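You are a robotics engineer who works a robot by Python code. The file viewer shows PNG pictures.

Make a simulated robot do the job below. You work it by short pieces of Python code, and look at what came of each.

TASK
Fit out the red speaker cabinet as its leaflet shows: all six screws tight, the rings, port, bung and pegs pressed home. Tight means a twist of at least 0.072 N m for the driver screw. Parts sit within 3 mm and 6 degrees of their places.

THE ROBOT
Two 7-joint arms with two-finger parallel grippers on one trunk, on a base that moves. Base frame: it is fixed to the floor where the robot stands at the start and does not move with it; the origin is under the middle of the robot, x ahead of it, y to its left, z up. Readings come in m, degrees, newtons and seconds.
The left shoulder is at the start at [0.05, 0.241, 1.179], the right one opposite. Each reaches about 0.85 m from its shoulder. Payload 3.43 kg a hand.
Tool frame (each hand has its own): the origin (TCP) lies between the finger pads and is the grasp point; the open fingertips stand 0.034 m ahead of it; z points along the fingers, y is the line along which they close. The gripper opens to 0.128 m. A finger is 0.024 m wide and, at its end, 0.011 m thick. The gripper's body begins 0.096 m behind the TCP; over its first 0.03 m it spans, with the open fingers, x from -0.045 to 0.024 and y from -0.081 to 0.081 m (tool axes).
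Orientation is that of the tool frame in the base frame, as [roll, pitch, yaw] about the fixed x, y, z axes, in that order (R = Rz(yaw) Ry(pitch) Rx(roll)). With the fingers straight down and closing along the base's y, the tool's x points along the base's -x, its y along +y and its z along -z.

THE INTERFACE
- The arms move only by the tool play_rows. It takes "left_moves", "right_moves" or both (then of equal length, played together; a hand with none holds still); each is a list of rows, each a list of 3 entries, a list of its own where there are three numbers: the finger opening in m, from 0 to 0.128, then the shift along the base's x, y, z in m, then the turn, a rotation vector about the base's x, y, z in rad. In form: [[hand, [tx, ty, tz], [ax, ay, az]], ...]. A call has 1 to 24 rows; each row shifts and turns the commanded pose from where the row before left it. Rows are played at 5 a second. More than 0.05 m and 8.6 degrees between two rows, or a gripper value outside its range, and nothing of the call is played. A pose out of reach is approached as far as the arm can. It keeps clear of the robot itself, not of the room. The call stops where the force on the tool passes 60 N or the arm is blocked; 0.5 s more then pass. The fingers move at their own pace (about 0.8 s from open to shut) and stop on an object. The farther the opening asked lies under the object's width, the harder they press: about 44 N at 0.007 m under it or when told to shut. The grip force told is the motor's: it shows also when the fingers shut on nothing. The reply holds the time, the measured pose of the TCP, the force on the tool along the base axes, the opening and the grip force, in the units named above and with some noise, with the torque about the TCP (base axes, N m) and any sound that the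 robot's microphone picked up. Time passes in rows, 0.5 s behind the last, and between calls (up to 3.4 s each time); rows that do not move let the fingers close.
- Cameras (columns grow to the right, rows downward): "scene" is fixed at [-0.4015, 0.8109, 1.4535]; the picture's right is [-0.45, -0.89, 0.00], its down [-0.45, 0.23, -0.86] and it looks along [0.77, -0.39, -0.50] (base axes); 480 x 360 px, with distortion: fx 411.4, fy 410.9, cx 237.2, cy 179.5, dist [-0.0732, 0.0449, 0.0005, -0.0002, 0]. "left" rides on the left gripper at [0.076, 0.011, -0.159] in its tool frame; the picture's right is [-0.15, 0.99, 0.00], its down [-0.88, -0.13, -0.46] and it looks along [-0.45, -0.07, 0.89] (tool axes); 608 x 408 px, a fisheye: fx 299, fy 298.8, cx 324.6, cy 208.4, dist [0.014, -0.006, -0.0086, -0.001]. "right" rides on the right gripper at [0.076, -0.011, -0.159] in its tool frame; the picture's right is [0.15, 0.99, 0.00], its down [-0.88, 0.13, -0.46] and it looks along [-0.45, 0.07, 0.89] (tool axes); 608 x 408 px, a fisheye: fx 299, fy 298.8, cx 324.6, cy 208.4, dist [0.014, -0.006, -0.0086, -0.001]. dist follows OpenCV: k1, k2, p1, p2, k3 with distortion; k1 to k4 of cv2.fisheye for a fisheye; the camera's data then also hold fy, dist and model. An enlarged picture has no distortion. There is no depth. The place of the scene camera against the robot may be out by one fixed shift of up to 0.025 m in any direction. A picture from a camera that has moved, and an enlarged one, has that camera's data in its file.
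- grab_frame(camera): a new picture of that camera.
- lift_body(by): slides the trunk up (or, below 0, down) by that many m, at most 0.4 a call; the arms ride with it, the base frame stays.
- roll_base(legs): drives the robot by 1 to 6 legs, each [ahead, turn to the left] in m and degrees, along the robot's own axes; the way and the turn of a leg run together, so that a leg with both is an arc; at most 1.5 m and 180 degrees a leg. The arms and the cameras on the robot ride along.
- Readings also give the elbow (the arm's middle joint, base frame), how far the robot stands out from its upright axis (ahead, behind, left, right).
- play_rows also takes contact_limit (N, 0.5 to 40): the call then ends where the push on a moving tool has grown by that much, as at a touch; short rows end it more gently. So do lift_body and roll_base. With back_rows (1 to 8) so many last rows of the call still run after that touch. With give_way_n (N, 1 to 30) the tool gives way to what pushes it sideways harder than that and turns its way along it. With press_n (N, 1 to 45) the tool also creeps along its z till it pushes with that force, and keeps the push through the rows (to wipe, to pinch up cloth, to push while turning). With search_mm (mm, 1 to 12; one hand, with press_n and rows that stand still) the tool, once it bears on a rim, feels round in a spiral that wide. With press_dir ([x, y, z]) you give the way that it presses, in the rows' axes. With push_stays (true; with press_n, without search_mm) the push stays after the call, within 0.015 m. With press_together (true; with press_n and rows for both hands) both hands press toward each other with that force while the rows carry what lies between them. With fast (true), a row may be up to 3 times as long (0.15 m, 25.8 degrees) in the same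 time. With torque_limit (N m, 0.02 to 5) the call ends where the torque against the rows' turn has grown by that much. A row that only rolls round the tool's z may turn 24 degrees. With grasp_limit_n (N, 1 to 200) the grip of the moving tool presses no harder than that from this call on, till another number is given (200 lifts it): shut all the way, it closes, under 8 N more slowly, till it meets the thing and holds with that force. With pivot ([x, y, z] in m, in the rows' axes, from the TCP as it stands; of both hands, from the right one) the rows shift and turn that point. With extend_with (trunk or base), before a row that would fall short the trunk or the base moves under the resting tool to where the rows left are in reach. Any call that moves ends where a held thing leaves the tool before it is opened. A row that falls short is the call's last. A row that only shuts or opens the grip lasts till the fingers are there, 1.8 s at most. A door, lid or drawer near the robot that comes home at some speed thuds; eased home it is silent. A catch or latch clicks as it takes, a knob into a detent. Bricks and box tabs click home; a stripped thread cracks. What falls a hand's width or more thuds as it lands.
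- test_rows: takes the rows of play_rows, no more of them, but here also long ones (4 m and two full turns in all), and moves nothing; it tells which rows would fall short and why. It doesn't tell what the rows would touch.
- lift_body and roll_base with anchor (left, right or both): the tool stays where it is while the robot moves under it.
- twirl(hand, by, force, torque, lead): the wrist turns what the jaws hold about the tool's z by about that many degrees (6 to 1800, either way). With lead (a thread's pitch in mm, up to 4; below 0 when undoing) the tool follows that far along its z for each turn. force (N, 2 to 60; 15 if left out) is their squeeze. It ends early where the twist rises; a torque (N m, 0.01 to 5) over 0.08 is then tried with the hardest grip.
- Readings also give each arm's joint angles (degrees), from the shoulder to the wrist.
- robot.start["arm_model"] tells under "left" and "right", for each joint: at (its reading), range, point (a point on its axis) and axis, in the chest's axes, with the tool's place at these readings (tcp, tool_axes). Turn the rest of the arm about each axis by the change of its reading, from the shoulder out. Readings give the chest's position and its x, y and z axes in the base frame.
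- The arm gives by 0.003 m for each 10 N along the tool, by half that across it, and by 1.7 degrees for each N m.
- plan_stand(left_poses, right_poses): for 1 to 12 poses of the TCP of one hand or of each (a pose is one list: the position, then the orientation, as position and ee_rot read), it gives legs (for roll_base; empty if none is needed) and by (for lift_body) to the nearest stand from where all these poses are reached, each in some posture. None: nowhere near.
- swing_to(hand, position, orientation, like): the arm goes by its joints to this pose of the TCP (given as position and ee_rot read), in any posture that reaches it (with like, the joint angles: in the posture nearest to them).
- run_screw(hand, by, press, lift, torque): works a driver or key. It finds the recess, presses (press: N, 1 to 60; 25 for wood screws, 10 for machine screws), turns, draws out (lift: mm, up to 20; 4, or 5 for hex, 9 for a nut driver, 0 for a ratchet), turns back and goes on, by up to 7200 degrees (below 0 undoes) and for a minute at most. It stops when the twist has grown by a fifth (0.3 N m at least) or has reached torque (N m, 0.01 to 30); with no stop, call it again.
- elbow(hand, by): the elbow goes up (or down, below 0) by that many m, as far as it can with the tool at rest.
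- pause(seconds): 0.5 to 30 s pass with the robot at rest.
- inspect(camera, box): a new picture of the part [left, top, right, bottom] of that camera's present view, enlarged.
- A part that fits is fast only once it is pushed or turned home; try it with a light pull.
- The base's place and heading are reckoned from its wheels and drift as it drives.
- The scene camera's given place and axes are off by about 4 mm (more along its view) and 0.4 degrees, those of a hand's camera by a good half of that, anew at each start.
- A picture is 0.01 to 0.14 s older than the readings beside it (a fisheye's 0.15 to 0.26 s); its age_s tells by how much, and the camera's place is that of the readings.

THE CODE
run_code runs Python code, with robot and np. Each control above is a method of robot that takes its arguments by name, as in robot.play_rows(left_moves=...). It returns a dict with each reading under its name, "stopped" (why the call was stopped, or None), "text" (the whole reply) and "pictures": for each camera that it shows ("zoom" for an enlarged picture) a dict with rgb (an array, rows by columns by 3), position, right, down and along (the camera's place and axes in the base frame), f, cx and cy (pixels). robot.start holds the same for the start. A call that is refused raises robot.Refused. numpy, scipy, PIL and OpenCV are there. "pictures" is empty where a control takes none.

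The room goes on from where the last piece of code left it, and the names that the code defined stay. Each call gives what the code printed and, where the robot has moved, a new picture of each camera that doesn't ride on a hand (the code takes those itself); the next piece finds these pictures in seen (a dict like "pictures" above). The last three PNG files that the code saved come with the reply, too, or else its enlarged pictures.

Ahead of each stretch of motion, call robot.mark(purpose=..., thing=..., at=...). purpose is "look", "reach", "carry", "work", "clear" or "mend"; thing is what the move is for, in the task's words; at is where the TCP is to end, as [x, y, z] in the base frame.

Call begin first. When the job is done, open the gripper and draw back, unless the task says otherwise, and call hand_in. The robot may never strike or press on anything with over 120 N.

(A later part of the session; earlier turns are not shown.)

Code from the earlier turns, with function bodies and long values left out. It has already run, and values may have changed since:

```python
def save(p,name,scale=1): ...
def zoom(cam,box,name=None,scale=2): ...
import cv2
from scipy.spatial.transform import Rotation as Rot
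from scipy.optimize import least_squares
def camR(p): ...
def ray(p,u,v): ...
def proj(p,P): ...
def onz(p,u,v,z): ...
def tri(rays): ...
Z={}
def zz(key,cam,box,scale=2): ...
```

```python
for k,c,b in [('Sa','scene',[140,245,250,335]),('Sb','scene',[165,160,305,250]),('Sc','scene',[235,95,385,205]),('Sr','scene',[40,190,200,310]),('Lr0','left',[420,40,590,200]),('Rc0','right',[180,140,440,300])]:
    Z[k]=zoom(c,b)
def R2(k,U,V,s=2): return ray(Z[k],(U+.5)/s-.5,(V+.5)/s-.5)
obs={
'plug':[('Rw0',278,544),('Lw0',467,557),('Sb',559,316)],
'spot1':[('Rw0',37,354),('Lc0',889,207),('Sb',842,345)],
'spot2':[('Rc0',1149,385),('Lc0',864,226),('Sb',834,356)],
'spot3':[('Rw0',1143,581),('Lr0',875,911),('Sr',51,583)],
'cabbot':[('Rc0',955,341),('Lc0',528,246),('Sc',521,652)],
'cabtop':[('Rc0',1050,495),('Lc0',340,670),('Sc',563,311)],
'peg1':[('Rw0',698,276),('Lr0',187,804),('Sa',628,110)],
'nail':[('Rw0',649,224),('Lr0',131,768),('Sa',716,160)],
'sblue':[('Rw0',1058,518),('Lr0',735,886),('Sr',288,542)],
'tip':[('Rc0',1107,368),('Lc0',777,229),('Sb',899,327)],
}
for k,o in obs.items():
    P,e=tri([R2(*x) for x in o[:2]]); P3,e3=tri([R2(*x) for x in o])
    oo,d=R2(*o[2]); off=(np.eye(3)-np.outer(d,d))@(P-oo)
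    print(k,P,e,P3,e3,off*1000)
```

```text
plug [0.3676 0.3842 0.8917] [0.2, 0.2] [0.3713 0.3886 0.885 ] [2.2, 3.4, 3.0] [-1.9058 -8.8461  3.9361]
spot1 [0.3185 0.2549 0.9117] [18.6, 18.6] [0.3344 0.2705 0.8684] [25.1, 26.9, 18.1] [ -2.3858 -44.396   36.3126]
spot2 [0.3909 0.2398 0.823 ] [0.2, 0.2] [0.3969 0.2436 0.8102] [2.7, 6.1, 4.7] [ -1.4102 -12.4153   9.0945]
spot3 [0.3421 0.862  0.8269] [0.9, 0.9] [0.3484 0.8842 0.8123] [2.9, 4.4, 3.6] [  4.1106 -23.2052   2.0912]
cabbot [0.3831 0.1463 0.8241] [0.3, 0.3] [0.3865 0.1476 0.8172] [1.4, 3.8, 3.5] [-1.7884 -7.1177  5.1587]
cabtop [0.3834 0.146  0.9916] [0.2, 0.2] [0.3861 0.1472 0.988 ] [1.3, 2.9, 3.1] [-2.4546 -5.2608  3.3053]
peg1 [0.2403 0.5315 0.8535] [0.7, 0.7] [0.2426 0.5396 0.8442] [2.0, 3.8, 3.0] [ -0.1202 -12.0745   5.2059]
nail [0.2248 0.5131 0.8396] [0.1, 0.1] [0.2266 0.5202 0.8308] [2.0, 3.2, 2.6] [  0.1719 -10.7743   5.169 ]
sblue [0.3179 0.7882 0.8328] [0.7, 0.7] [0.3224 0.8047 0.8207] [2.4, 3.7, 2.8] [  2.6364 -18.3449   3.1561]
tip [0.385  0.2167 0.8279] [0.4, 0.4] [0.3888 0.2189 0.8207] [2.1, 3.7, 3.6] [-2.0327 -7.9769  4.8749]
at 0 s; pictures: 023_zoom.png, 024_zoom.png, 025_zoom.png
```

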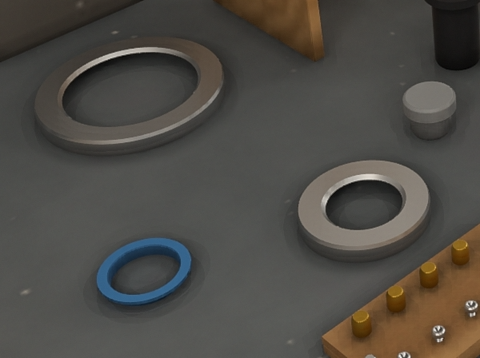

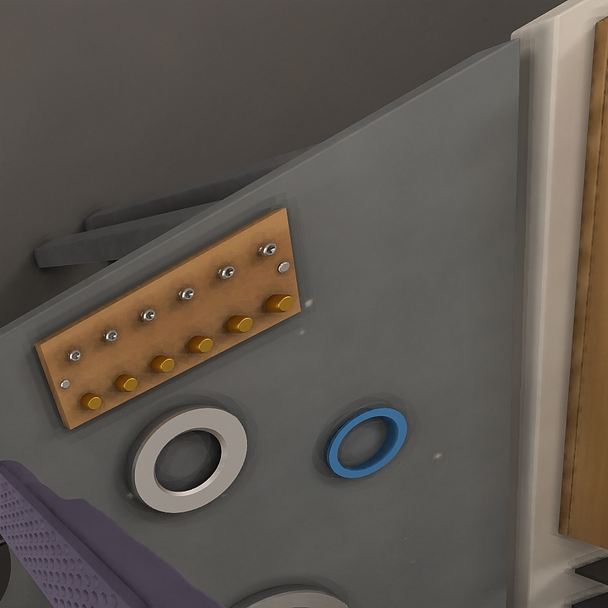

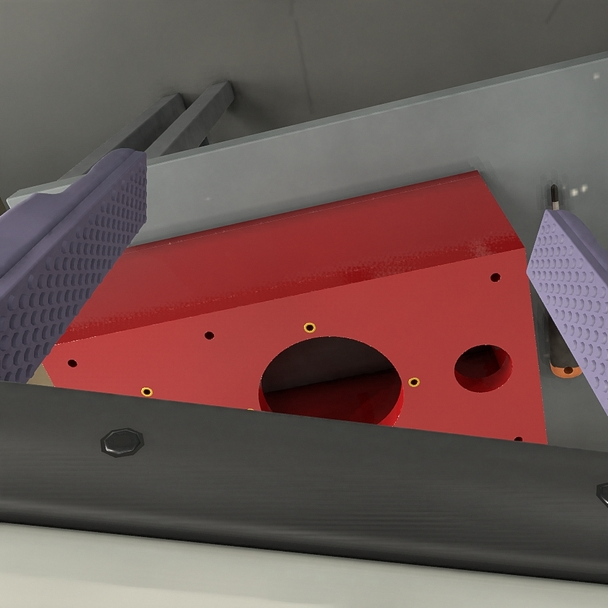

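```python
def OZ(k,U,V,z,s=2):
    o,d=R2(k,U,V,s); return o+d*(z-o[2])/d[2]
zt=0.991
for n,(U,V) in dict(corner=(1050,495),corner2=(75,698),pegA=(990,554),pegB=(418,671),pegC=(144,727),insN=(619,655),insL=(827,764),insT=(293,784),port=(966,736),pegD=(1036,880),insR=(501,824)).items():
    print(n,OZ('Rc0',U,V,zt))
for n,o in dict(bung=[('Rw0',536,606)],port=[('Rw0',390,801)],sring=[('Rw0',772,455)],lring=[('Rw0',722,893)]).items():
    for z in [0.835,0.86,0.9]: print(n,z,OZ(*o[0],z))
# scene shift
def fitshift():
    ks=[k for k in obs if k!='spot1']
    Ps=[tri([R2(*x) for x in obs[k][:2]])[0] for k in ks]
    def f(x):
        r=[]
        for k,P in zip(ks,Ps):
            o,d=R2(*obs[k][2]); d=Rot.from_rotvec(x[3:]).apply(d)
            r+=list((np.eye(3)-np.outer(d,d))@(P-o-x[:3])*1000)
        return np.r_[r,x[3:]/0.005,x[:3]/0.02]
    s=least_squares(f,np.zeros(6)); print(s.x,s.fun); return s.x
SX=fitshift()
def R2s(k,U,V,s=2):
    o,d=R2(k,U,V,s); return o+SX[:3],Rot.from_rotvec(SX[3:]).apply(d)
def OZs(k,U,V,z,s=2):
    o,d=R2s(k,U,V,s); return o+d*(z-o[2])/d[2]
print('bung',tri([R2('Rw0',536,606),R2s('Sb',124,480)]))
print('port',tri([R2('Rw0',390,801),R2s('Sb',182,221)]))
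print('sring',tri([R2('Rw0',772,455),R2s('Sr',727,408)]),tri([R2('Rw0',772,455),R2('Lr0',379,921)]))
print('lring',tri([R2('Rw0',722,893),R2s('Sr',258,180)]))
print('lblue',OZs('Sc',110,272,0.83)); print('tweeter',OZs('Sc',265,160,0.845))
for n,(U,V) in dict(c1=(215,199),c2=(563,311),hole=(273,194),hole2=(553,283),i1=(493,192),i2=(451,121),i3=(632,118)).items(): print(n,OZs('Sc',U,V,zt))
print('stand leg',OZs('Sc',65,408,0.822))
zz('St','scene',[235,105,300,155]); zz('Sx','scene',[330,40,480,200])
```

```text
corner [0.3835 0.1461 0.991 ]
corner2 [ 0.5127 -0.1803  0.991 ]
pegA [0.4079 0.1319 0.991 ]
pegB [ 0.4833 -0.0584  0.991 ]
pegC [ 0.522  -0.1562  0.991 ]
insN [0.4662 0.0118 0.991 ]
insL [0.5022 0.0942 0.991 ]
insT [ 0.5402 -0.1022  0.991 ]
port [0.4824 0.1423 0.991 ]
pegD [0.5452 0.1864 0.991 ]
insR [ 0.5478 -0.0235  0.991 ]
bung 0.835 [0.3959 0.5681 0.835 ]
bung 0.86 [0.3882 0.5418 0.86  ]
bung 0.9 [0.3757 0.4996 0.9   ]
port 0.835 [0.5124 0.5543 0.835 ]
port 0.86 [0.4992 0.5286 0.86  ]
port 0.9 [0.4781 0.4875 0.9   ]
sring 0.835 [0.3095 0.6332 0.835 ]
sring 0.86 [0.3058 0.6038 0.86  ]
sring 0.9 [0.2998 0.5569 0.9   ]
lring 0.835 [0.5426 0.7657 0.835 ]
lring 0.86 [0.528  0.7302 0.86  ]
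lring 0.9 [0.5047 0.6734 0.9   ]
[ 0.0166 -0.0096 -0.0138 -0.0073 -0.0036 -0.0081] [ 0.2244  1.3879 -0.7529  0.1844 -3.2824  3.1868  0.469  -1.751   0.3774 -0.2068  0.4972 -0.7886  0.5058  0.4775  0.1678 -0.4516  0.0513 -0.5061
 -0.5053  0.8517 -0.9255  0.1805  1.1998  0.1806 -0.3591  0.544  -0.974  -1.4505 -0.7265 -1.6166  0.828  -0.478  -0.6888]
bung (array([0.389 , 0.5442, 0.8581]), [0.3, 0.3])
port (array([0.4768, 0.485 , 0.9022]), [0.1, 0.1])
sring (array([0.3089, 0.6288, 0.8386]), [0.2, 0.2]) (array([0.3086, 0.6281, 0.8391]), [0.4, 0.4])
lring (array([0.5405, 0.7607, 0.8385]), [0.0, 0.0])
lblue [0.8216 0.1106 0.83  ]
tweeter [ 0.8993 -0.0431  0.845 ]
c1 [0.5532 0.2103 0.991 ]
c2 [0.3836 0.1449 0.991 ]
hole [0.5464 0.1835 0.991 ]
hole2 [0.4084 0.131  0.991 ]
i1 [0.5032 0.0922 0.991 ]
i2 [0.5873 0.0552 0.991 ]
i3 [ 0.5509 -0.0267  0.991 ]
stand leg [0.693  0.2095 0.822 ]
at 0 s; pictures: St.png, Sx.png
```

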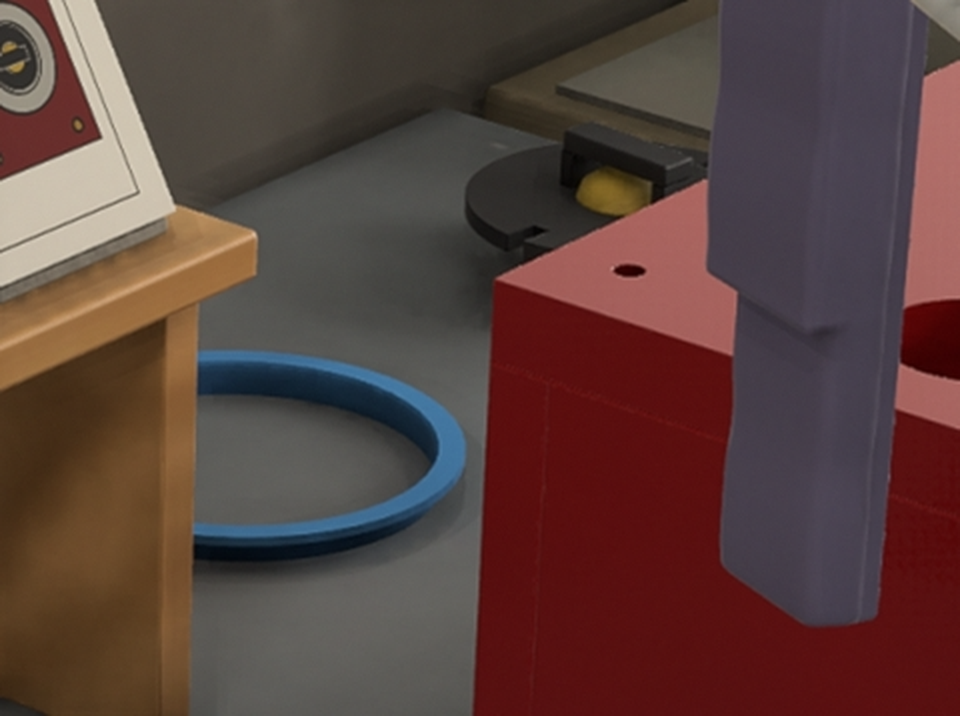

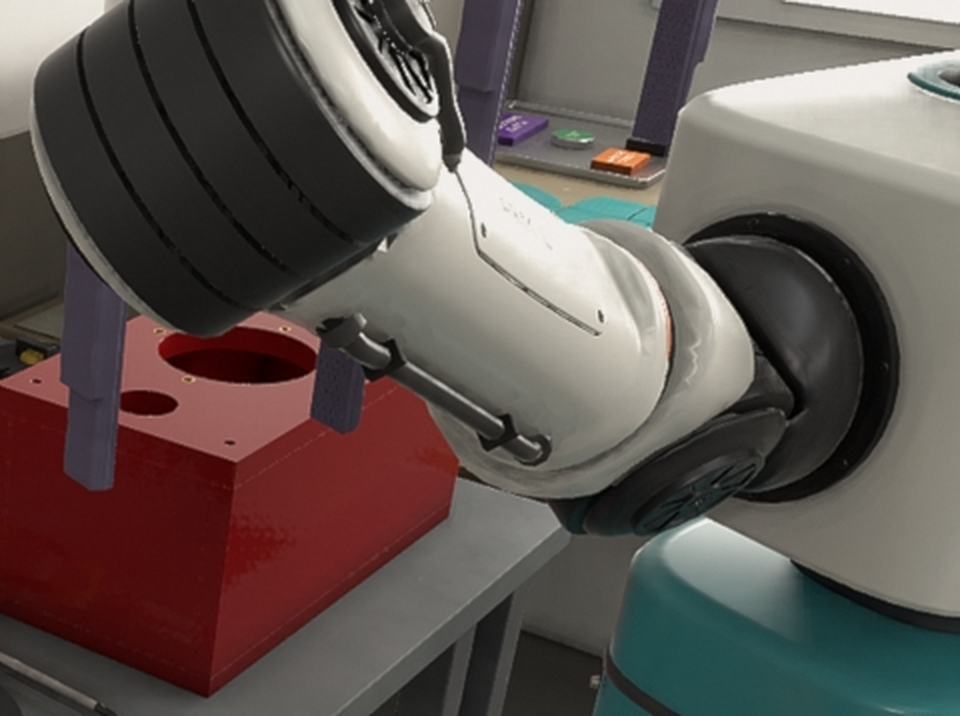

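```python
TH=np.radians(21.6); e1=np.array([np.cos(TH),np.sin(TH),0]); e2=np.array([-np.sin(TH),np.cos(TH),0])
def TP(a,b,z): return a*e1+b*e2+np.array([0,0,z])
def pose(p,yaw=21.6): return list(map(float,p))+[180,0,((yaw+180+180)%360)-180]
def ps(**k):
    try:
        r=robot.plan_stand(**k); print(r['text'])
    except Exception as e: print('ERR',e)
ps(right_poses=[pose([0.82,0.11,0.86]),pose([0.9,-0.04,0.88]),pose([0.53,0.04,1.03]),pose([0.56,-0.09,1.03])])
ps(left_poses=[pose([0.318,0.788,0.86]),pose([0.56,-0.09,1.03])])
ps(left_poses=[pose([0.318,0.788,0.86]),pose([0.54,0.76,0.86]),pose([0.15,0.68,0.88]),pose([0.56,-0.09,1.03]),pose([0.66,-0.1,1.03]),pose([0.52,-0.156,1.03])])
ps(left_poses=[pose([0.318,0.788,0.86]),pose([0.15,0.68,0.88]),pose([0.56,-0.09,1.03])],right_poses=[pose([0.82,0.11,0.86]),pose([0.9,-0.04,0.88]),pose([0.53,0.04,1.03]),pose([0.56,-0.09,1.03])])
for U,V in [(1000,148),(300,322),(1216,108)]:
    p=OZ('Rc0',U,V,0.822); print(p,p@e1,p@e2)
for k,U,V,z in [('Rc0',455,205,0),('Rc0',365,225,0),('Lr0',75,520,0),('Lr0',175,450,0),('Rc0',15,400,0.822),('Lr0',1040,80,0.822),('Rw0',1063,1000,0.822),('Rw0',690,1057,0.822)]:
    p=OZ(k,U,V,z); print(k,p,p@e1,p@e2)
zz('a','scene',[280,130,480,360]); zz('b','left',[60,0,330,200]); zz('c','right',[220,0,480,130])
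```

```text
legs: [[0.0, -26.6], [0.1677, 0.0], [0.0, 86.6]]
by: -0.1
legs: [[0.0, 45.0], [0.1061, 0.0], [0.0, -75.0]]
by: 0.0
legs: None
by: None
legs: None
by: None
[0.299  0.1454 0.822 ] 0.3315466472650965 0.025116721287852327
[ 0.4181 -0.1458  0.822 ] 0.3350765345162651 -0.28949387748069433
[0.2703 0.2302 0.822 ] 0.3360349141271546 0.11456939731483169
Rc0 [ 0.5465 -0.1999  0.    ] 0.4345208605693775 -0.387064273792679
Rc0 [ 0.5819 -0.2944  0.    ] 0.43262590410483814 -0.48797075856202815
Lr0 [0.1331 0.7827 0.    ] 0.41182348318098677 0.678716267308521
Lr0 [0.0833 0.8845 0.    ] 0.40303182159208606 0.7916835070203047
Rc0 [ 0.4746 -0.2755  0.822 ] 0.3398457760630459 -0.4308544906248732
Lr0 [0.0452 0.8115 0.822 ] 0.3407410559750561 0.7379327267769336
Rw0 [0.5936 1.0342 0.822 ] 0.9326464754380638 0.7430408929807184
Rw0 [0.6677 0.8423 0.822 ] 0.9308675926214499 0.5373128400955999
at 0 s; pictures: scene, a.png, b.png, c.png
```

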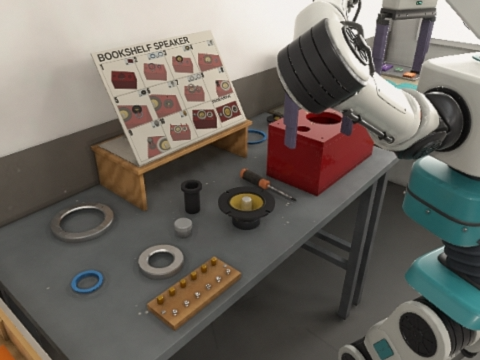

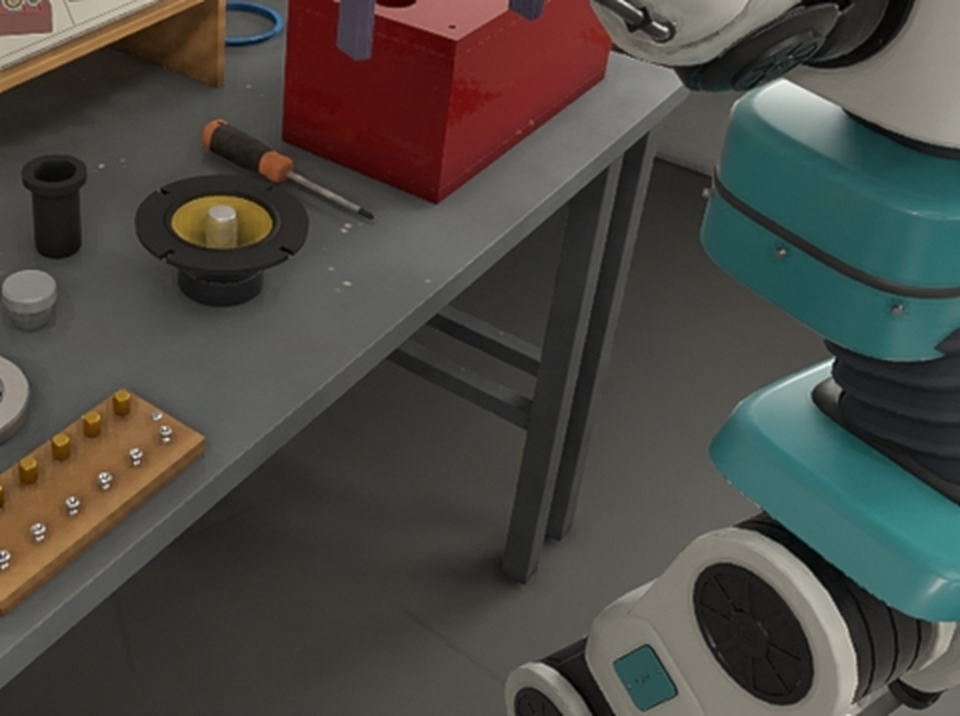

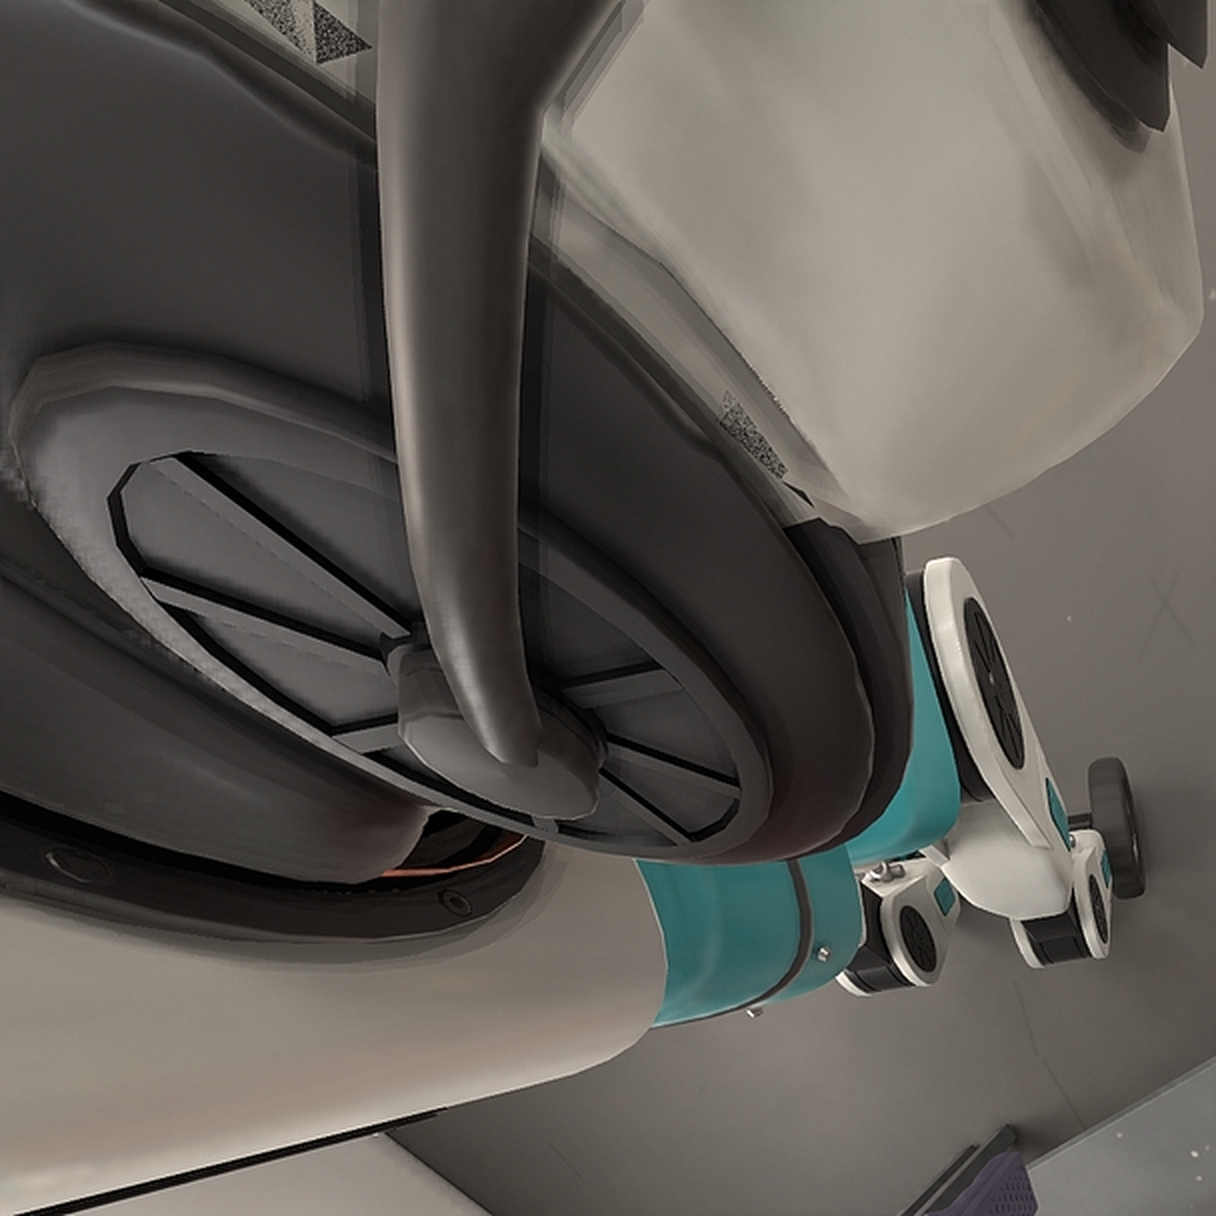

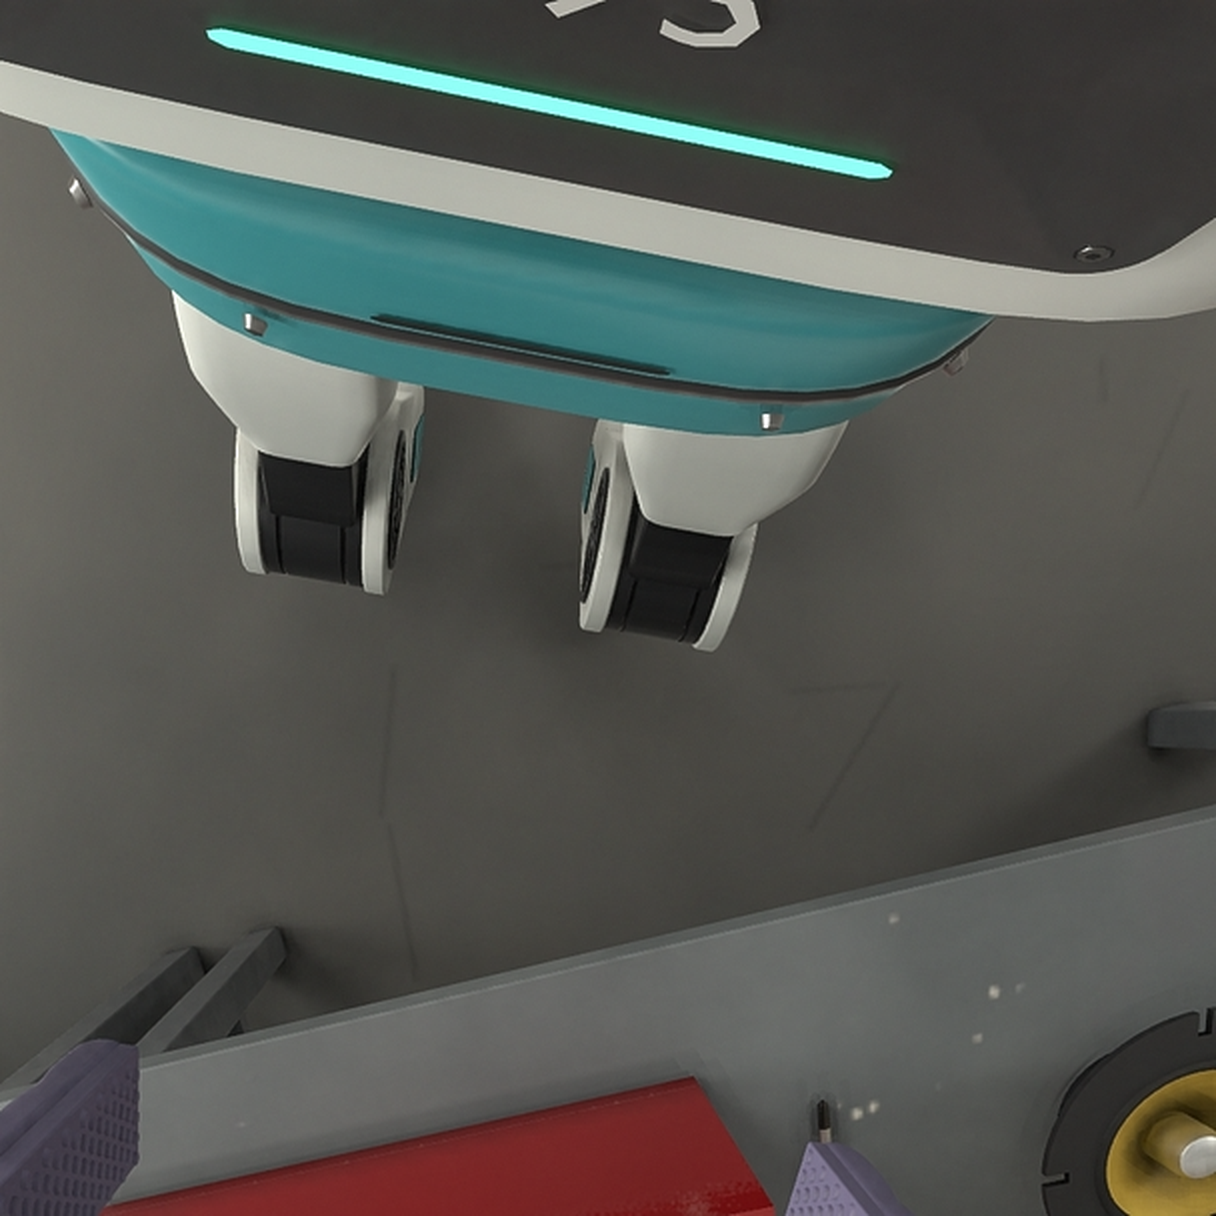

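```python
print(tri([R2('c',771,420),R2('b',755,1012)]),tri([R2('c',957,362),R2('b',822,953)]))
print('knee',tri([R2('c',710,650),R2('b',1100,960)]))
AM=robot.start['arm_model']
def fk(side,q):
    m=AM[side]; dq=np.radians(np.array(q)-np.array(m['at']))
    Rm=np.eye(3); t=np.zeros(3); pts=[];axs=[]
    for i in range(7):
        a=np.array(m['axis'][i]); a=a/np.linalg.norm(a); p=np.array(m['point'][i])
        pts.append(Rm@p+t); axs.append(Rm@a)
        Ri=Rot.from_rotvec(a*dq[i]).as_matrix()
        t=Rm@(p-Ri@p)+t; Rm=Rm@Ri
    T=np.array(m['tool_axes']).T
    return Rm@np.array(m['tcp'])+t,Rm@T,np.array(pts),np.array(axs)
def ik(side,p,Rt,q0,it=60,margin=3):
    rng=np.array(AM[side]['range']); q=np.array(q0,float)
    for _ in range(it):
        P,Rm,pts,axs=fk(side,q)
        e=np.r_[p-P,Rot.from_matrix(Rt@Rm.T).as_rotvec()*0.3]
        if np.linalg.norm(e)<2e-4: break
        J=np.r_[np.cross(axs,P-pts).T,axs.T*0.3]
        act=np.ones(7)
        for k in range(3):
            Ja=J*act; dq=np.degrees(Ja.T@np.linalg.solve(Ja@Ja.T+1e-4*np.eye(6),e))
            bad=((q+dq<rng[:,0]+margin)&(q<=rng[:,0]+margin+1e-6))|((q+dq>rng[:,1]-margin)&(q>=rng[:,1]-margin-1e-6))
            if not (bad&(act>0)).any(): break
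            act[bad]=0
        dq*=min(1,20/max(1e-9,np.abs(dq).max()))
        q=np.clip(q+dq,rng[:,0]+margin,rng[:,1]-margin)
    return q,np.linalg.norm(e)
def Rz(d): return Rot.from_euler('z',d,degrees=True).as_matrix()
RD=np.diag([-1.,1,-1])
def Rdown(yaw,tilt=0): # yaw: direction the hand 'faces'; tilt>0: fingers point forward
    return Rz(yaw)@Rot.from_euler('y',-tilt,degrees=True).as_matrix()@RD
for s in ['left','right']:
    P,Rm,pts,axs=fk(s,AM[s]['at']); print(s,np.linalg.norm(pts[3]-pts[1]),np.linalg.norm(pts[5]-pts[3]))
    q=np.array(AM[s]['at']); q[3]=2; P,Rm,pts,axs=fk(s,q); print(np.linalg.norm(pts[5]-pts[1]))
# reach map in chest frame for tool down
for s in ['left']:
  for z in [0.86-1.179,1.05-1.179]:
    print(s,z)
    for x in [0.2,0.3,0.4,0.5,0.6]:
        line=''
        q=np.array(AM[s]['at'])
        res={}
        for ys in [np.arange(0.3,-0.45,-0.05),np.arange(0.35,0.9,0.05)]:
            q=np.array(AM[s]['at'])
            for y in ys:
                qq,e=ik(s,np.array([x,y,z]),Rdown(0),q)
                res[round(y,2)]=e<1e-3
                if e<1e-3:q=qq
        ok=[y for y in res if res[y]]
        print(x,(min(ok),max(ok)) if ok else None)
```

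```text
(array([0.1382, 0.0787, 0.9789]), [0.2, 0.2]) (array([0.1166, 0.1285, 0.9798]), [0.8, 0.8])
knee (array([0.1605, 0.1762, 0.4533]), [0.1, 0.1])
left 0.31062282594812635 0.30076246441336396
0.61067848269824
right 0.31063465679154345 0.3006706836390937
0.6106014350450552
left -0.31900000000000006
0.2 (np.float64(0.45), np.float64(0.45))
0.3 (np.float64(0.2), np.float64(0.5))
0.4 (np.float64(0.25), np.float64(0.5))
0.5 (np.float64(0.35), np.float64(0.4))
0.6 None
left -0.129
0.2 (np.float64(0.4), np.float64(0.45))
0.3 (np.float64(0.15), np.float64(0.5))
0.4 (np.float64(0.15), np.float64(0.5))
0.5 (np.float64(0.2), np.float64(0.45))
0.6 None
at 0 s; pictures: none, as the robot has not moved
```

```python
import time
def rotm(a,th):
    K=np.array([[0,-a[2],a[1]],[a[2],0,-a[0]],[-a[1],a[0],0]]); return np.eye(3)+np.sin(th)*K+(1-np.cos(th))*K@K
ARM={}
for s in ['left','right']:
    m=AM[s]; ax=np.array(m['axis']); ax/=np.linalg.norm(ax,axis=1)[:,None]
    T=Rot.from_matrix(np.array(m['tool_axes']).T).as_matrix()
    ARM[s]=dict(ax=ax,pt=np.array(m['point']),at=np.array(m['at']),tcp=np.array(m['tcp']),T=T,rng=np.array(m['range']))
def fk(side,q):
    m=ARM[side]; dq=np.radians(np.array(q)-m['at'])
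    Rm=np.eye(3); t=np.zeros(3); pts=np.zeros((7,3));axs=np.zeros((7,3))
    for i in range(7):
        a=m['ax'][i]; p=m['pt'][i]
        pts[i]=Rm@p+t; axs[i]=Rm@a
        Ri=rotm(a,dq[i]); t=Rm@(p-Ri@p)+t; Rm=Rm@Ri
    return Rm@m['tcp']+t,Rm@m['T'],pts,axs
print(fk('left',[0]*7)); print(fk('right',[0]*7))
rs=np.random.RandomState(0)
def iks(side,p,Rt,n=12):
    out=[];rng=ARM[side]['rng']
    for k in range(n):
        q0=ARM[side]['at'] if k==0 else rs.uniform(rng[:,0]*.8,rng[:,1]*.8)
        q,e=ik(side,np.array(p),Rt,q0,it=40)
        if e<1e-3: out.append(q)
    return out
t=time.time()
for p in [[0.3,0.6,-0.32],[0.3,0.0,-0.13],[0.4,-0.15,-0.13],[0.55,0.24,-0.32]]:
    o=iks('left',p,Rdown(0)); print(p,len(o)); 
    for q in o[:4]: print(np.round(q),fk('left',q)[2][3])
print(time.time()-t)
```

```text
(array([ 0.0497,  0.2413, -0.8461]), array([[-1.    , -0.    , -0.0002],
       [-0.    ,  1.    ,  0.0001],
       [ 0.0002,  0.0001, -1.    ]]), array([[ 0.05  ,  0.1768,  0.    ],
       [ 0.05  ,  0.2412,  0.    ],
       [ 0.05  ,  0.2412, -0.093 ],
       [ 0.07  ,  0.2413, -0.31  ],
       [ 0.0499,  0.2412, -0.406 ],
       [ 0.0498,  0.2413, -0.6101],
       [ 0.0498,  0.2413, -0.6651]]), array([[ 0.    , -1.    ,  0.    ],
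       [ 1.    ,  0.    , -0.0001],
       [ 0.0001, -0.0001,  1.    ],
       [-0.0001, -1.    , -0.    ],
       [ 0.0002, -0.0001,  1.    ],
       [-0.0001, -1.    , -0.0001],
       [ 0.0002, -0.0001,  1.    ]]))
(array([ 0.05  , -0.2411, -0.846 ]), array([[-1.    ,  0.0002, -0.    ],
       [ 0.0002,  1.    ,  0.    ],
       [ 0.    ,  0.    , -1.    ]]), array([[ 0.05  , -0.1767,  0.    ],
       [ 0.05  , -0.2411,  0.    ],
       [ 0.05  , -0.2411, -0.093 ],
       [ 0.07  , -0.2411, -0.31  ],
       [ 0.05  , -0.2412, -0.406 ],
       [ 0.05  , -0.2412, -0.61  ],
       [ 0.05  , -0.2412, -0.665 ]]), array([[ 0.    , -1.    ,  0.    ],
       [-1.    ,  0.    , -0.    ],
       [ 0.    , -0.    , -1.    ],
       [-0.    , -1.    ,  0.    ],
       [-0.0001, -0.    , -1.    ],
       [-0.0001, -1.    ,  0.0001],
       [-0.    ,  0.    , -1.    ]]))
[0.3, 0.6, -0.32] 8
[-60.  77.  52.  94.  83. -82.  -7.] [ 0.0075  0.5464 -0.0393]
[ 54.  10.  76.  94. 126. 110.  87.] [ 0.297   0.3131 -0.174 ]
[151.  51. 144.  94. -29.  34. 146.] [0.1532 0.4902 0.1545]
[ -17.   58.   35.   94.   60. -105.  -14.] [ 0.0208  0.5108 -0.1515]
[0.3, 0.0, -0.13] 2
[112.  14. -90. 115. 112. -86. 100.] [0.332  0.2989 0.1168]
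[102.  13. -80. 115. -74.  97. -77.] [0.3489 0.294  0.0661]
[0.4, -0.15, -0.13] 4
[  88.  -19.  -65.   65.   77. -112.   81.] [ 0.3376  0.1238 -0.0017]
[102. -15. -83.  65. -81.  98. -98.] [0.3375 0.1408 0.0612]
[  89.  -19.  -66.   65.   78. -111.   81.] [0.3381 0.1251 0.0012]
[  89.  -18.  -67.   65. -101.  110.  -99.] [0.3387 0.1266 0.0049]
[0.55, 0.24, -0.32] 7
[ 69.  35. -70.  75.  72. -92.  37.] [ 0.2985  0.4048 -0.0893]
[  53.   26.  -40.   75.   48. -107.   28.] [ 0.2865  0.3633 -0.1601]
[  60.   31.  -54.   76.   60. -100.   33.] [ 0.292   0.3886 -0.1273]
[ 108.   26. -140.   75.  121.  -56.   33.] [0.3258 0.3635 0.0739]
1.4352164268493652
at 0 s; pictures: none, as the robot has not moved
```

```python
import datetime
def E(p): return np.array([p@e1,p@e2,p[2]])
def circ(P):
    P=np.array(P); A=np.c_[2*P[:,0],2*P[:,1],np.ones(len(P))]; s=np.linalg.lstsq(A,(P[:,:2]**2).sum(1),rcond=None)[0]
    r=np.sqrt(s[2]+s[0]**2+s[1]**2); return np.array([s[0],s[1],P[0,2]]),round(2*r*1000,1),np.round((np.hypot(P[:,0]-s[0],P[:,1]-s[1])-r)*1000,1)
print('slots',[tri([R2('Rw0',*a),R2('Lw0',*b)]) for a,b in [((281,403),(339,320)),((417,508),(722,416)),((259,661),(574,741)),((124,570),(217,661))]])
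zf=0.876
print('flange',circ([OZ('Lw0',*p,zf) for p in [(133,560),(440,810),(794,500),(700,697),(250,750),(490,232)]]))
print('cone',circ([OZ('Lw0',*p,zf) for p in [(271,545),(450,694),(650,510),(480,365)]]))
print('plugtop',circ([OZ('Lw0',*p,0.8917) for p in [(416,560),(464,601),(519,553),(470,512)]]))
print('sblue',circ([OZ('Lr0',*p,0.8328) for p in [(654,918),(705,957),(815,855),(765,815)]]))
print('sring',circ([OZ('Lr0',*p,0.8385) for p in [(266,950),(350,1026),(495,890),(410,815)]]),circ([OZ('Lr0',*p,0.8385) for p in [(308,940),(365,993),(455,900),(395,856)]]))
print('lring',circ([OZs('Sr',*p,0.8385) for p in [(70,205),(200,288),(448,155),(310,73)]]),circ([OZs('Sr',*p,0.8385) for p in [(116,198),(220,254),(402,160),(295,93)]]))
print('port',circ([OZs('Sb',*p,0.902) for p in [(109,226),(180,260),(255,217),(185,185)]]),circ([OZs('Sb',*p,0.902) for p in [(130,224),(180,248),(232,219),(183,195)]]))
print('bung',circ([OZs('Sb',*p,0.857) for p in [(62,490),(122,520),(187,480),(126,445)]]))
print('hole',circ([OZ('Rc0',*p,zt) for p in [(518,790),(660,672),(806,790),(560,712),(760,705)]]),circ([OZ('Rc0',*p,zt) for p in [(908,742),(968,785),(1025,730),(965,689)]]))
print('lblue',circ([OZs('St',*p,0.833) for p in [(230,351),(466,455),(230,539),(390,378),(400,512)]]))
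print('tweeter',circ([OZs('St',*p,0.845) for p in [(466,197),(555,145),(500,231),(490,163)]]))
print('bridge',E(OZs('St',578,130,0.86)),E(OZs('St',680,165,0.86)))
for n,(a,b) in dict(p6=((570,606),(208,413)),p1=((187,804),(628,110)),s1=((151,712),(740,200)),s6=((540,497),(322,521))).items():
    P,e=tri([R2('Lr0',*a),R2s('Sa',*b)]); print(n,P,E(P),e)
S0=robot.start['pictures']['scene']; Z['S0']=S0
Z['leaf']=zoom('scene',[85,20,255,175])
print('legs',E(OZs('St',195,735,0.822)),E(OZs('Sr',635,122,0.822)))
P,e=tri([R2('Rw0',680,975),R2s('leaf',168,341,1)]);print('stand corner',E(P),e)
for n,(U,V) in dict(fr=(429,238),boardBR=(414,232),boardBL=(173,333)).items(): print(n,E(OZs('leaf',U,V,P[2],1)))
```

```text
slots [(array([0.3111, 0.3621, 0.8856]), [0.2, 0.2]), (array([0.3454, 0.4405, 0.8848]), [0.0, 0.0]), (array([0.424 , 0.4069, 0.8847]), [0.1, 0.1]), (array([0.3903, 0.3284, 0.8853]), [0.1, 0.1])]
flange (array([0.3723, 0.3856, 0.876 ]), np.float64(145.4), array([ 0.4,  0.9,  0.3, -0.6, -0.9, -0.1]))
cone (array([0.3715, 0.3853, 0.876 ]), np.float64(83.5), array([ 0.1, -0.1,  0.1, -0.1]))
plugtop (array([0.3677, 0.3844, 0.8917]), np.float64(22.0), array([ 0., -0.,  0., -0.]))
sblue (array([0.3182, 0.7872, 0.8328]), np.float64(65.0), array([ 0.2, -0.2,  0.2, -0.3]))
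sring (array([0.3106, 0.6284, 0.8385]), np.float64(98.1), array([ 0.2, -0.2,  0.2, -0.2])) (array([0.3112, 0.6294, 0.8385]), np.float64(63.6), array([-0.1,  0.1, -0.1,  0.1]))
lring (array([0.5448, 0.758 , 0.8385]), np.float64(156.0), array([-1.1,  1.1, -1. ,  1. ])) (array([0.5479, 0.7579, 0.8385]), np.float64(118.2), array([-0.6,  0.6, -0.5,  0.5]))
port (array([0.4765, 0.485 , 0.902 ]), np.float64(55.1), array([-0.2,  0.2, -0.2,  0.2])) (array([0.4771, 0.4852, 0.902 ]), np.float64(38.8), array([-0.3,  0.3, -0.3,  0.3]))
bung (array([0.3899, 0.5439, 0.857 ]), np.float64(44.4), array([-0.3,  0.3, -0.3,  0.3]))
hole (array([0.5253, 0.0358, 0.991 ]), np.float64(108.1), array([ 0.5,  0.8, -0.2, -1.1, -0.1])) (array([0.4832, 0.1427, 0.991 ]), np.float64(43.0), array([-0.1,  0.1, -0.1,  0.1]))
lblue (array([0.8211, 0.1198, 0.833 ]), np.float64(119.5), array([-0.1,  0.2,  0.2,  0. , -0.3]))
tweeter (array([ 0.8952, -0.0442,  0.845 ]), np.float64(86.9), array([-0.2, -0.1,  0.1,  0.2]))
bridge [ 0.8334 -0.3723  0.86  ] [ 0.7965 -0.3693  0.86  ]
p6 [0.1855 0.6691 0.8544] [0.4188 0.5538 0.8544] [0.1, 0.1]
p1 [0.2399 0.5313 0.8542] [0.4187 0.4057 0.8542] [0.6, 0.6]
s1 [0.202  0.5166 0.8468] [0.378  0.4059 0.8468] [0.2, 0.2]
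s6 [0.1468 0.6542 0.8475] [0.3773 0.5542 0.8475] [0.1, 0.1]
legs [ 0.7209 -0.0718  0.822 ] [0.7182 0.3604 0.822 ]
stand corner [0.7056 0.3722 0.9586] [4.1, 4.1]
fr [ 0.6902 -0.0539  0.9586]
boardBR [ 0.72   -0.0573  0.9586]
boardBL [0.7245 0.3539 0.9586]
at 0 s; pictures: 036_zoom.png
```

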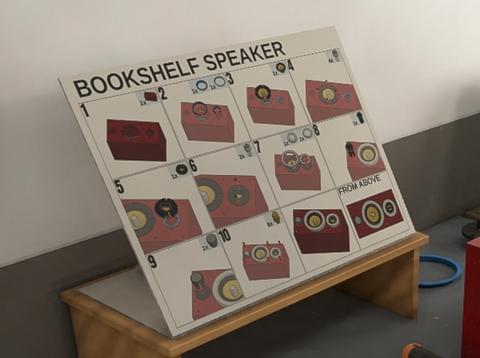

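```python
ST=dict(robot.start)
def upd(r):
    for k,v in r.items():
        if k not in('pictures','text'): ST[k]=v
    return r
def P_(s): return np.array(ST[s+'_position'],float)
def R_(s): return Rot.from_euler('xyz',ST[s+'_ee_rot'],degrees=True).as_matrix()
def hyp(stand):  # stand=(e1,e2,heading rel table, dz) -> map table-frame pose to present base frame
    c=TP(stand[0],stand[1],stand[3]); Rm=Rz(21.6+stand[2])
    return lambda p,R:(Rm.T@(p-c),Rm.T@R)
def testpath(side,wps,show=True):
    p=P_(side);R=R_(side);rows=[]
    for q,Rq in wps:
        rows.append([0.1,list(map(float,q-p)),list(map(float,Rot.from_matrix(Rq@R.T).as_rotvec()))]);p=q;R=Rq
    try:
        r=robot.test_rows(**{side+'_moves':rows})
        if show: print(r['text'])
        return r
    except Exception as e: print('ERR',e)
def W(h,a,b,z,yaw,tilt=0): return h(TP(a,b,z),Rdown(21.6+yaw,tilt))
h=hyp((0.125,-0.05,22,0))
r=testpath('right',[W(h,0.55,-0.2,1.12,-30),W(h,0.808,-0.191,1.0,-30),W(h,0.808,-0.191,0.861,-30),W(h,0.808,-0.191,1.06,-30),W(h,0.501,-0.16,1.06,-10),W(h,0.501,-0.16,1.03,-10),W(h,0.7,-0.37,1.06,-45),W(h,0.815,-0.37,0.95,-45),W(h,0.815,-0.37,0.885,-45)])
print({k:v for k,v in r.items() if k!='text'})
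h=hyp((0.125,-0.05,-25,0))
r=testpath('left',[W(h,0.5,0.45,1.05,60),W(h,0.586,0.616,0.95,90),W(h,0.586,0.616,0.861,90),W(h,0.586,0.616,1.05,90),W(h,0.55,0.2,1.08,30),W(h,0.5,-0.294,1.08,-30),W(h,0.5,-0.294,1.03,-30),W(h,0.5,-0.294,1.08,-30),W(h,0.483,0.222,1.08,0),W(h,0.483,0.222,0.912,0),W(h,0.483,0.222,1.1,0)])
```

```text
every row is in reach
{'stopped': None, 'every row is in reach': '', 'pictures': {}}
every row is in reach
at 0 s; pictures: scene
```

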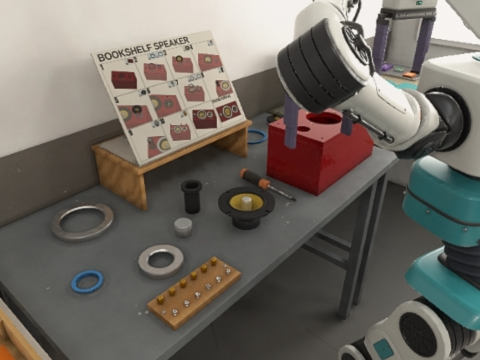

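```python
for hd in [5,10,15]:
    h=hyp((0.135,-0.05,hd,0)); print('R',hd)
    r=testpath('right',[W(h,0.55,-0.2,1.12,-30),W(h,0.808,-0.191,1.0,-30),W(h,0.808,-0.191,0.861,-30),W(h,0.808,-0.191,1.06,-30),W(h,0.501,-0.16,1.06,-10),W(h,0.501,-0.16,1.03,-10),W(h,0.7,-0.37,1.06,-45),W(h,0.815,-0.37,0.95,-45),W(h,0.815,-0.37,0.885,-45)])
for hd in [-15,-20,-25]:
    h=hyp((0.135,-0.05,hd,0)); print('L',hd)
    for yr,yc in [(90,0),(0,0)]:
        print('yaw',yr,yc)
        r=testpath('left',[W(h,0.378,0.554,1.05,yr),W(h,0.378,0.554,0.876,yr),W(h,0.378,0.554,1.08,yr),W(h,0.55,0.15,1.08,(yr+yc)/2),W(h,0.426,-0.337,1.08,yc),W(h,0.426,-0.337,1.03,yc),W(h,0.574,-0.337,1.03,yc),W(h,0.574,-0.337,1.08,yc),W(h,0.55,0.15,1.08,(yr+yc)/2),W(h,0.378,0.406,1.05,yr),W(h,0.378,0.406,0.876,yr)])
    r=testpath('left',[W(h,0.5,0.45,1.05,60),W(h,0.586,0.616,0.861,90),W(h,0.73,0.47,0.95,120),W(h,0.73,0.47,0.865,120),W(h,0.55,0.35,1.08,120),W(h,0.483,0.222,1.08,0),W(h,0.483,0.222,0.912,0)])
```

```text
R 5
right hand would fall short: row 3, 4, 8, 9 (row 3: the arm is stretched; short by 0.012 m and 0.0 degrees; no clear posture reaches the last pose from here; it does with the base 0.1 m ahead and 0.0 to the left; it does with the tool turned by [-1.0, -15.0, 0.0] degrees about the base axes; with extend_with the robot looks for a place from which the rows are in reach)
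R 10
every row is in reach
R 15
every row is in reach
L -15
yaw 90 0
left hand would fall short: row 5, 6, 7, 8, 9, 10, 11 (row 5: joint 2 at its end (1 is at the shoulder); short by 0.307 m and 28.0 degrees; another posture of the arm reaches the last pose; with extend_with the robot looks for a place from which the rows are in reach)
yaw 0 0
left hand would fall short: row 1, 2, 3, 4, 5, 6, 7, 8, 9 (row 1: joint 6, 7 at its end (1 is at the shoulder); short by 0.142 m and 6.0 degrees; another posture of the arm reaches the last pose; with extend_with the robot looks for a place from which the rows are in reach)
every row is in reach
L -20
yaw 90 0
left hand would fall short: row 5, 6, 7, 8, 11 (row 5: the arm would meet the other arm; short by 0.291 m and 27.0 degrees; another posture of the arm reaches the last pose; with extend_with the robot looks for a place from which the rows are in reach)
yaw 0 0
left hand would fall short: row 1, 2, 3, 4, 5, 6, 7, 8, 9, 11 (row 1: joint 6, 7 at its end (1 is at the shoulder); short by 0.17 m and 8.0 degrees; another posture of the arm reaches the last pose; with extend_with the robot looks for a place from which the rows are in reach)
every row is in reach
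L -25
yaw 90 0
left hand would fall short: row 1, 2, 3, 5, 6, 7, 8, 9, 10, 11 (row 1: joint 2, 6 at its end (1 is at the shoulder); short by 0.131 m and 36.0 degrees; another posture of the arm reaches the last pose; with extend_with the robot looks for a place from which the rows are in reach)
yaw 0 0
left hand would fall short: row 1, 2, 3, 4, 5, 6, 7, 8, 9, 10, 11 (row 1: joint 6, 7 at its end (1 is at the shoulder); short by 0.2 m and 11.0 degrees; another posture of the arm reaches the last pose; with extend_with the robot looks for a place from which the rows are in reach)
left hand would fall short: row 7 (row 7: joint 4 at its end (1 is at the shoulder); short by 0.101 m and 0.0 degrees; the last pose is in reach with the trunk moved by 0.05 m; with extend_with the robot looks for a place from which the rows are in reach)
at 0 s; pictures: scene
```

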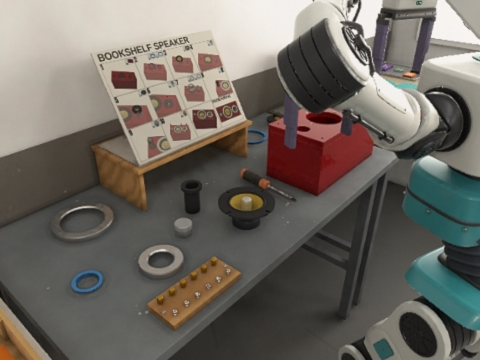

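```python
def mkrows(side,wps):
    p=P_(side);R=R_(side);rows=[]
    for q,Rq in wps:
        rows.append([0.1,list(map(float,q-p)),list(map(float,Rot.from_matrix(Rq@R.T).as_rotvec()))]);p=q;R=Rq
    return rows
def test2(lw,rw):
    L=mkrows('left',lw);Rr=mkrows('right',rw)
    n=max(len(L),len(Rr)); z=[0.1,[0,0,0],[0,0,0]]
    L+= [z]*(n-len(L)); Rr+=[z]*(n-len(Rr))
    try: print(robot.test_rows(left_moves=L,right_moves=Rr)['text'][:330])
    except Exception as e: print('ERR',e)
park=[(np.array([0.25,-0.5,1.12]),Rdown(-45))]
for c2,hd in [(-0.05,-15),(-0.05,-20),(-0.1,-10),(-0.1,-15),(-0.1,-20)]:
    h=hyp((0.135,c2,hd,0)); print('L',c2,hd)
    yr,yc=110,20
    test2([W(h,0.5,0.45,1.05,60),W(h,0.378,0.554,0.95,yr),W(h,0.378,0.554,0.876,yr),W(h,0.378,0.554,0.95,yr),W(h,0.55,0.3,1.05,80),W(h,0.58,0.05,1.08,50),W(h,0.426,-0.337,1.08,yc),W(h,0.426,-0.337,1.03,yc),W(h,0.574,-0.337,1.03,yc),W(h,0.574,-0.337,1.08,yc),W(h,0.58,0.05,1.08,50),W(h,0.55,0.3,1.05,80),W(h,0.378,0.406,0.95,yr),W(h,0.378,0.406,0.876,yr)],park)
    test2([W(h,0.5,0.45,1.05,60),W(h,0.586,0.616,0.861,90),W(h,0.73,0.47,0.95,120),W(h,0.73,0.47,0.865,120),W(h,0.55,0.35,1.08,120),W(h,0.483,0.222,1.08,45),W(h,0.483,0.222,0.912,45)],park)
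```

```text
L -0.05 -15
left hand would fall short: row 7, 8, 9, 10, 11 (row 7: joint 1, 2 at its end (1 is at the shoulder); short by 0.317 m and 23.0 degrees; another posture of the arm reaches the last pose; with extend_with the robot looks for a place from which the rows are in reach)
right hand would fall short: row 1, 2, 3, 4, 5, 6, 7, 8, 9, 10, 
right hand would fall short: row 1, 2, 3, 4, 5, 6, 7 (row 1: joint 1, 6 at its end (1 is at the shoulder); short by 0.143 m and 12.0 degrees; another posture of the arm reaches the last pose; with extend_with the robot looks for a place from which the rows are in reach)
L -0.05 -20
left hand would fall short: row 7, 8, 9, 10, 11 (row 7: joint 1, 2 at its end (1 is at the shoulder); short by 0.279 m and 20.0 degrees; another posture of the arm reaches the last pose; with extend_with the robot looks for a place from which the rows are in reach)
right hand would fall short: row 1, 2, 3, 4, 5, 6, 7, 8, 9, 10, 
right hand would fall short: row 1, 2, 3, 4, 5, 6, 7 (row 1: joint 1, 6 at its end (1 is at the shoulder); short by 0.143 m and 12.0 degrees; another posture of the arm reaches the last pose; with extend_with the robot looks for a place from which the rows are in reach)
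L -0.1 -10
left hand would fall short: row 7, 8, 9, 10, 11 (row 7: joint 1, 2 at its end (1 is at the shoulder); short by 0.302 m and 22.0 degrees; another posture of the arm reaches the last pose; with extend_with the robot looks for a place from which the rows are in reach)
right hand would fall short: row 1, 2, 3, 4, 5, 6, 7, 8, 9, 10, 
right hand would fall short: row 1, 2, 3, 4, 5, 6, 7 (row 1: joint 1, 6 at its end (1 is at the shoulder); short by 0.143 m and 12.0 degrees; another posture of the arm reaches the last pose; with extend_with the robot looks for a place from which the rows are in reach)
L -0.1 -15
left hand would fall short: row 7, 8, 9, 10, 11 (row 7: joint 1, 2 at its end (1 is at the shoulder); short by 0.262 m and 19.0 degrees; another posture of the arm reaches the last pose; with extend_with the robot looks for a place from which the rows are in reach)
right hand would fall short: row 1, 2, 3, 4, 5, 6, 7, 8, 9, 10, 
right hand would fall short: row 1, 2, 3, 4, 5, 6, 7 (row 1: joint 1, 6 at its end (1 is at the shoulder); short by 0.143 m and 12.0 degrees; another posture of the arm reaches the last pose; with extend_with the robot looks for a place from which the rows are in reach)
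L -0.1 -20
left hand would fall short: row 7, 8, 9, 10, 11, 12, 13 (row 7: joint 1, 2 at its end (1 is at the shoulder); short by 0.225 m and 16.0 degrees; another posture of the arm reaches the last pose; with extend_with the robot looks for a place from which the rows are in reach)
right hand would fall short: row 1, 2, 3, 4, 5, 6, 7, 8,
right hand would fall short: row 1, 2, 3, 4, 5, 6, 7 (row 1: joint 1, 6 at its end (1 is at the shoulder); short by 0.143 m and 12.0 degrees; another posture of the arm reaches the last pose; with extend_with the robot looks for a place from which the rows are in reach)
at 0 s; pictures: scene
```

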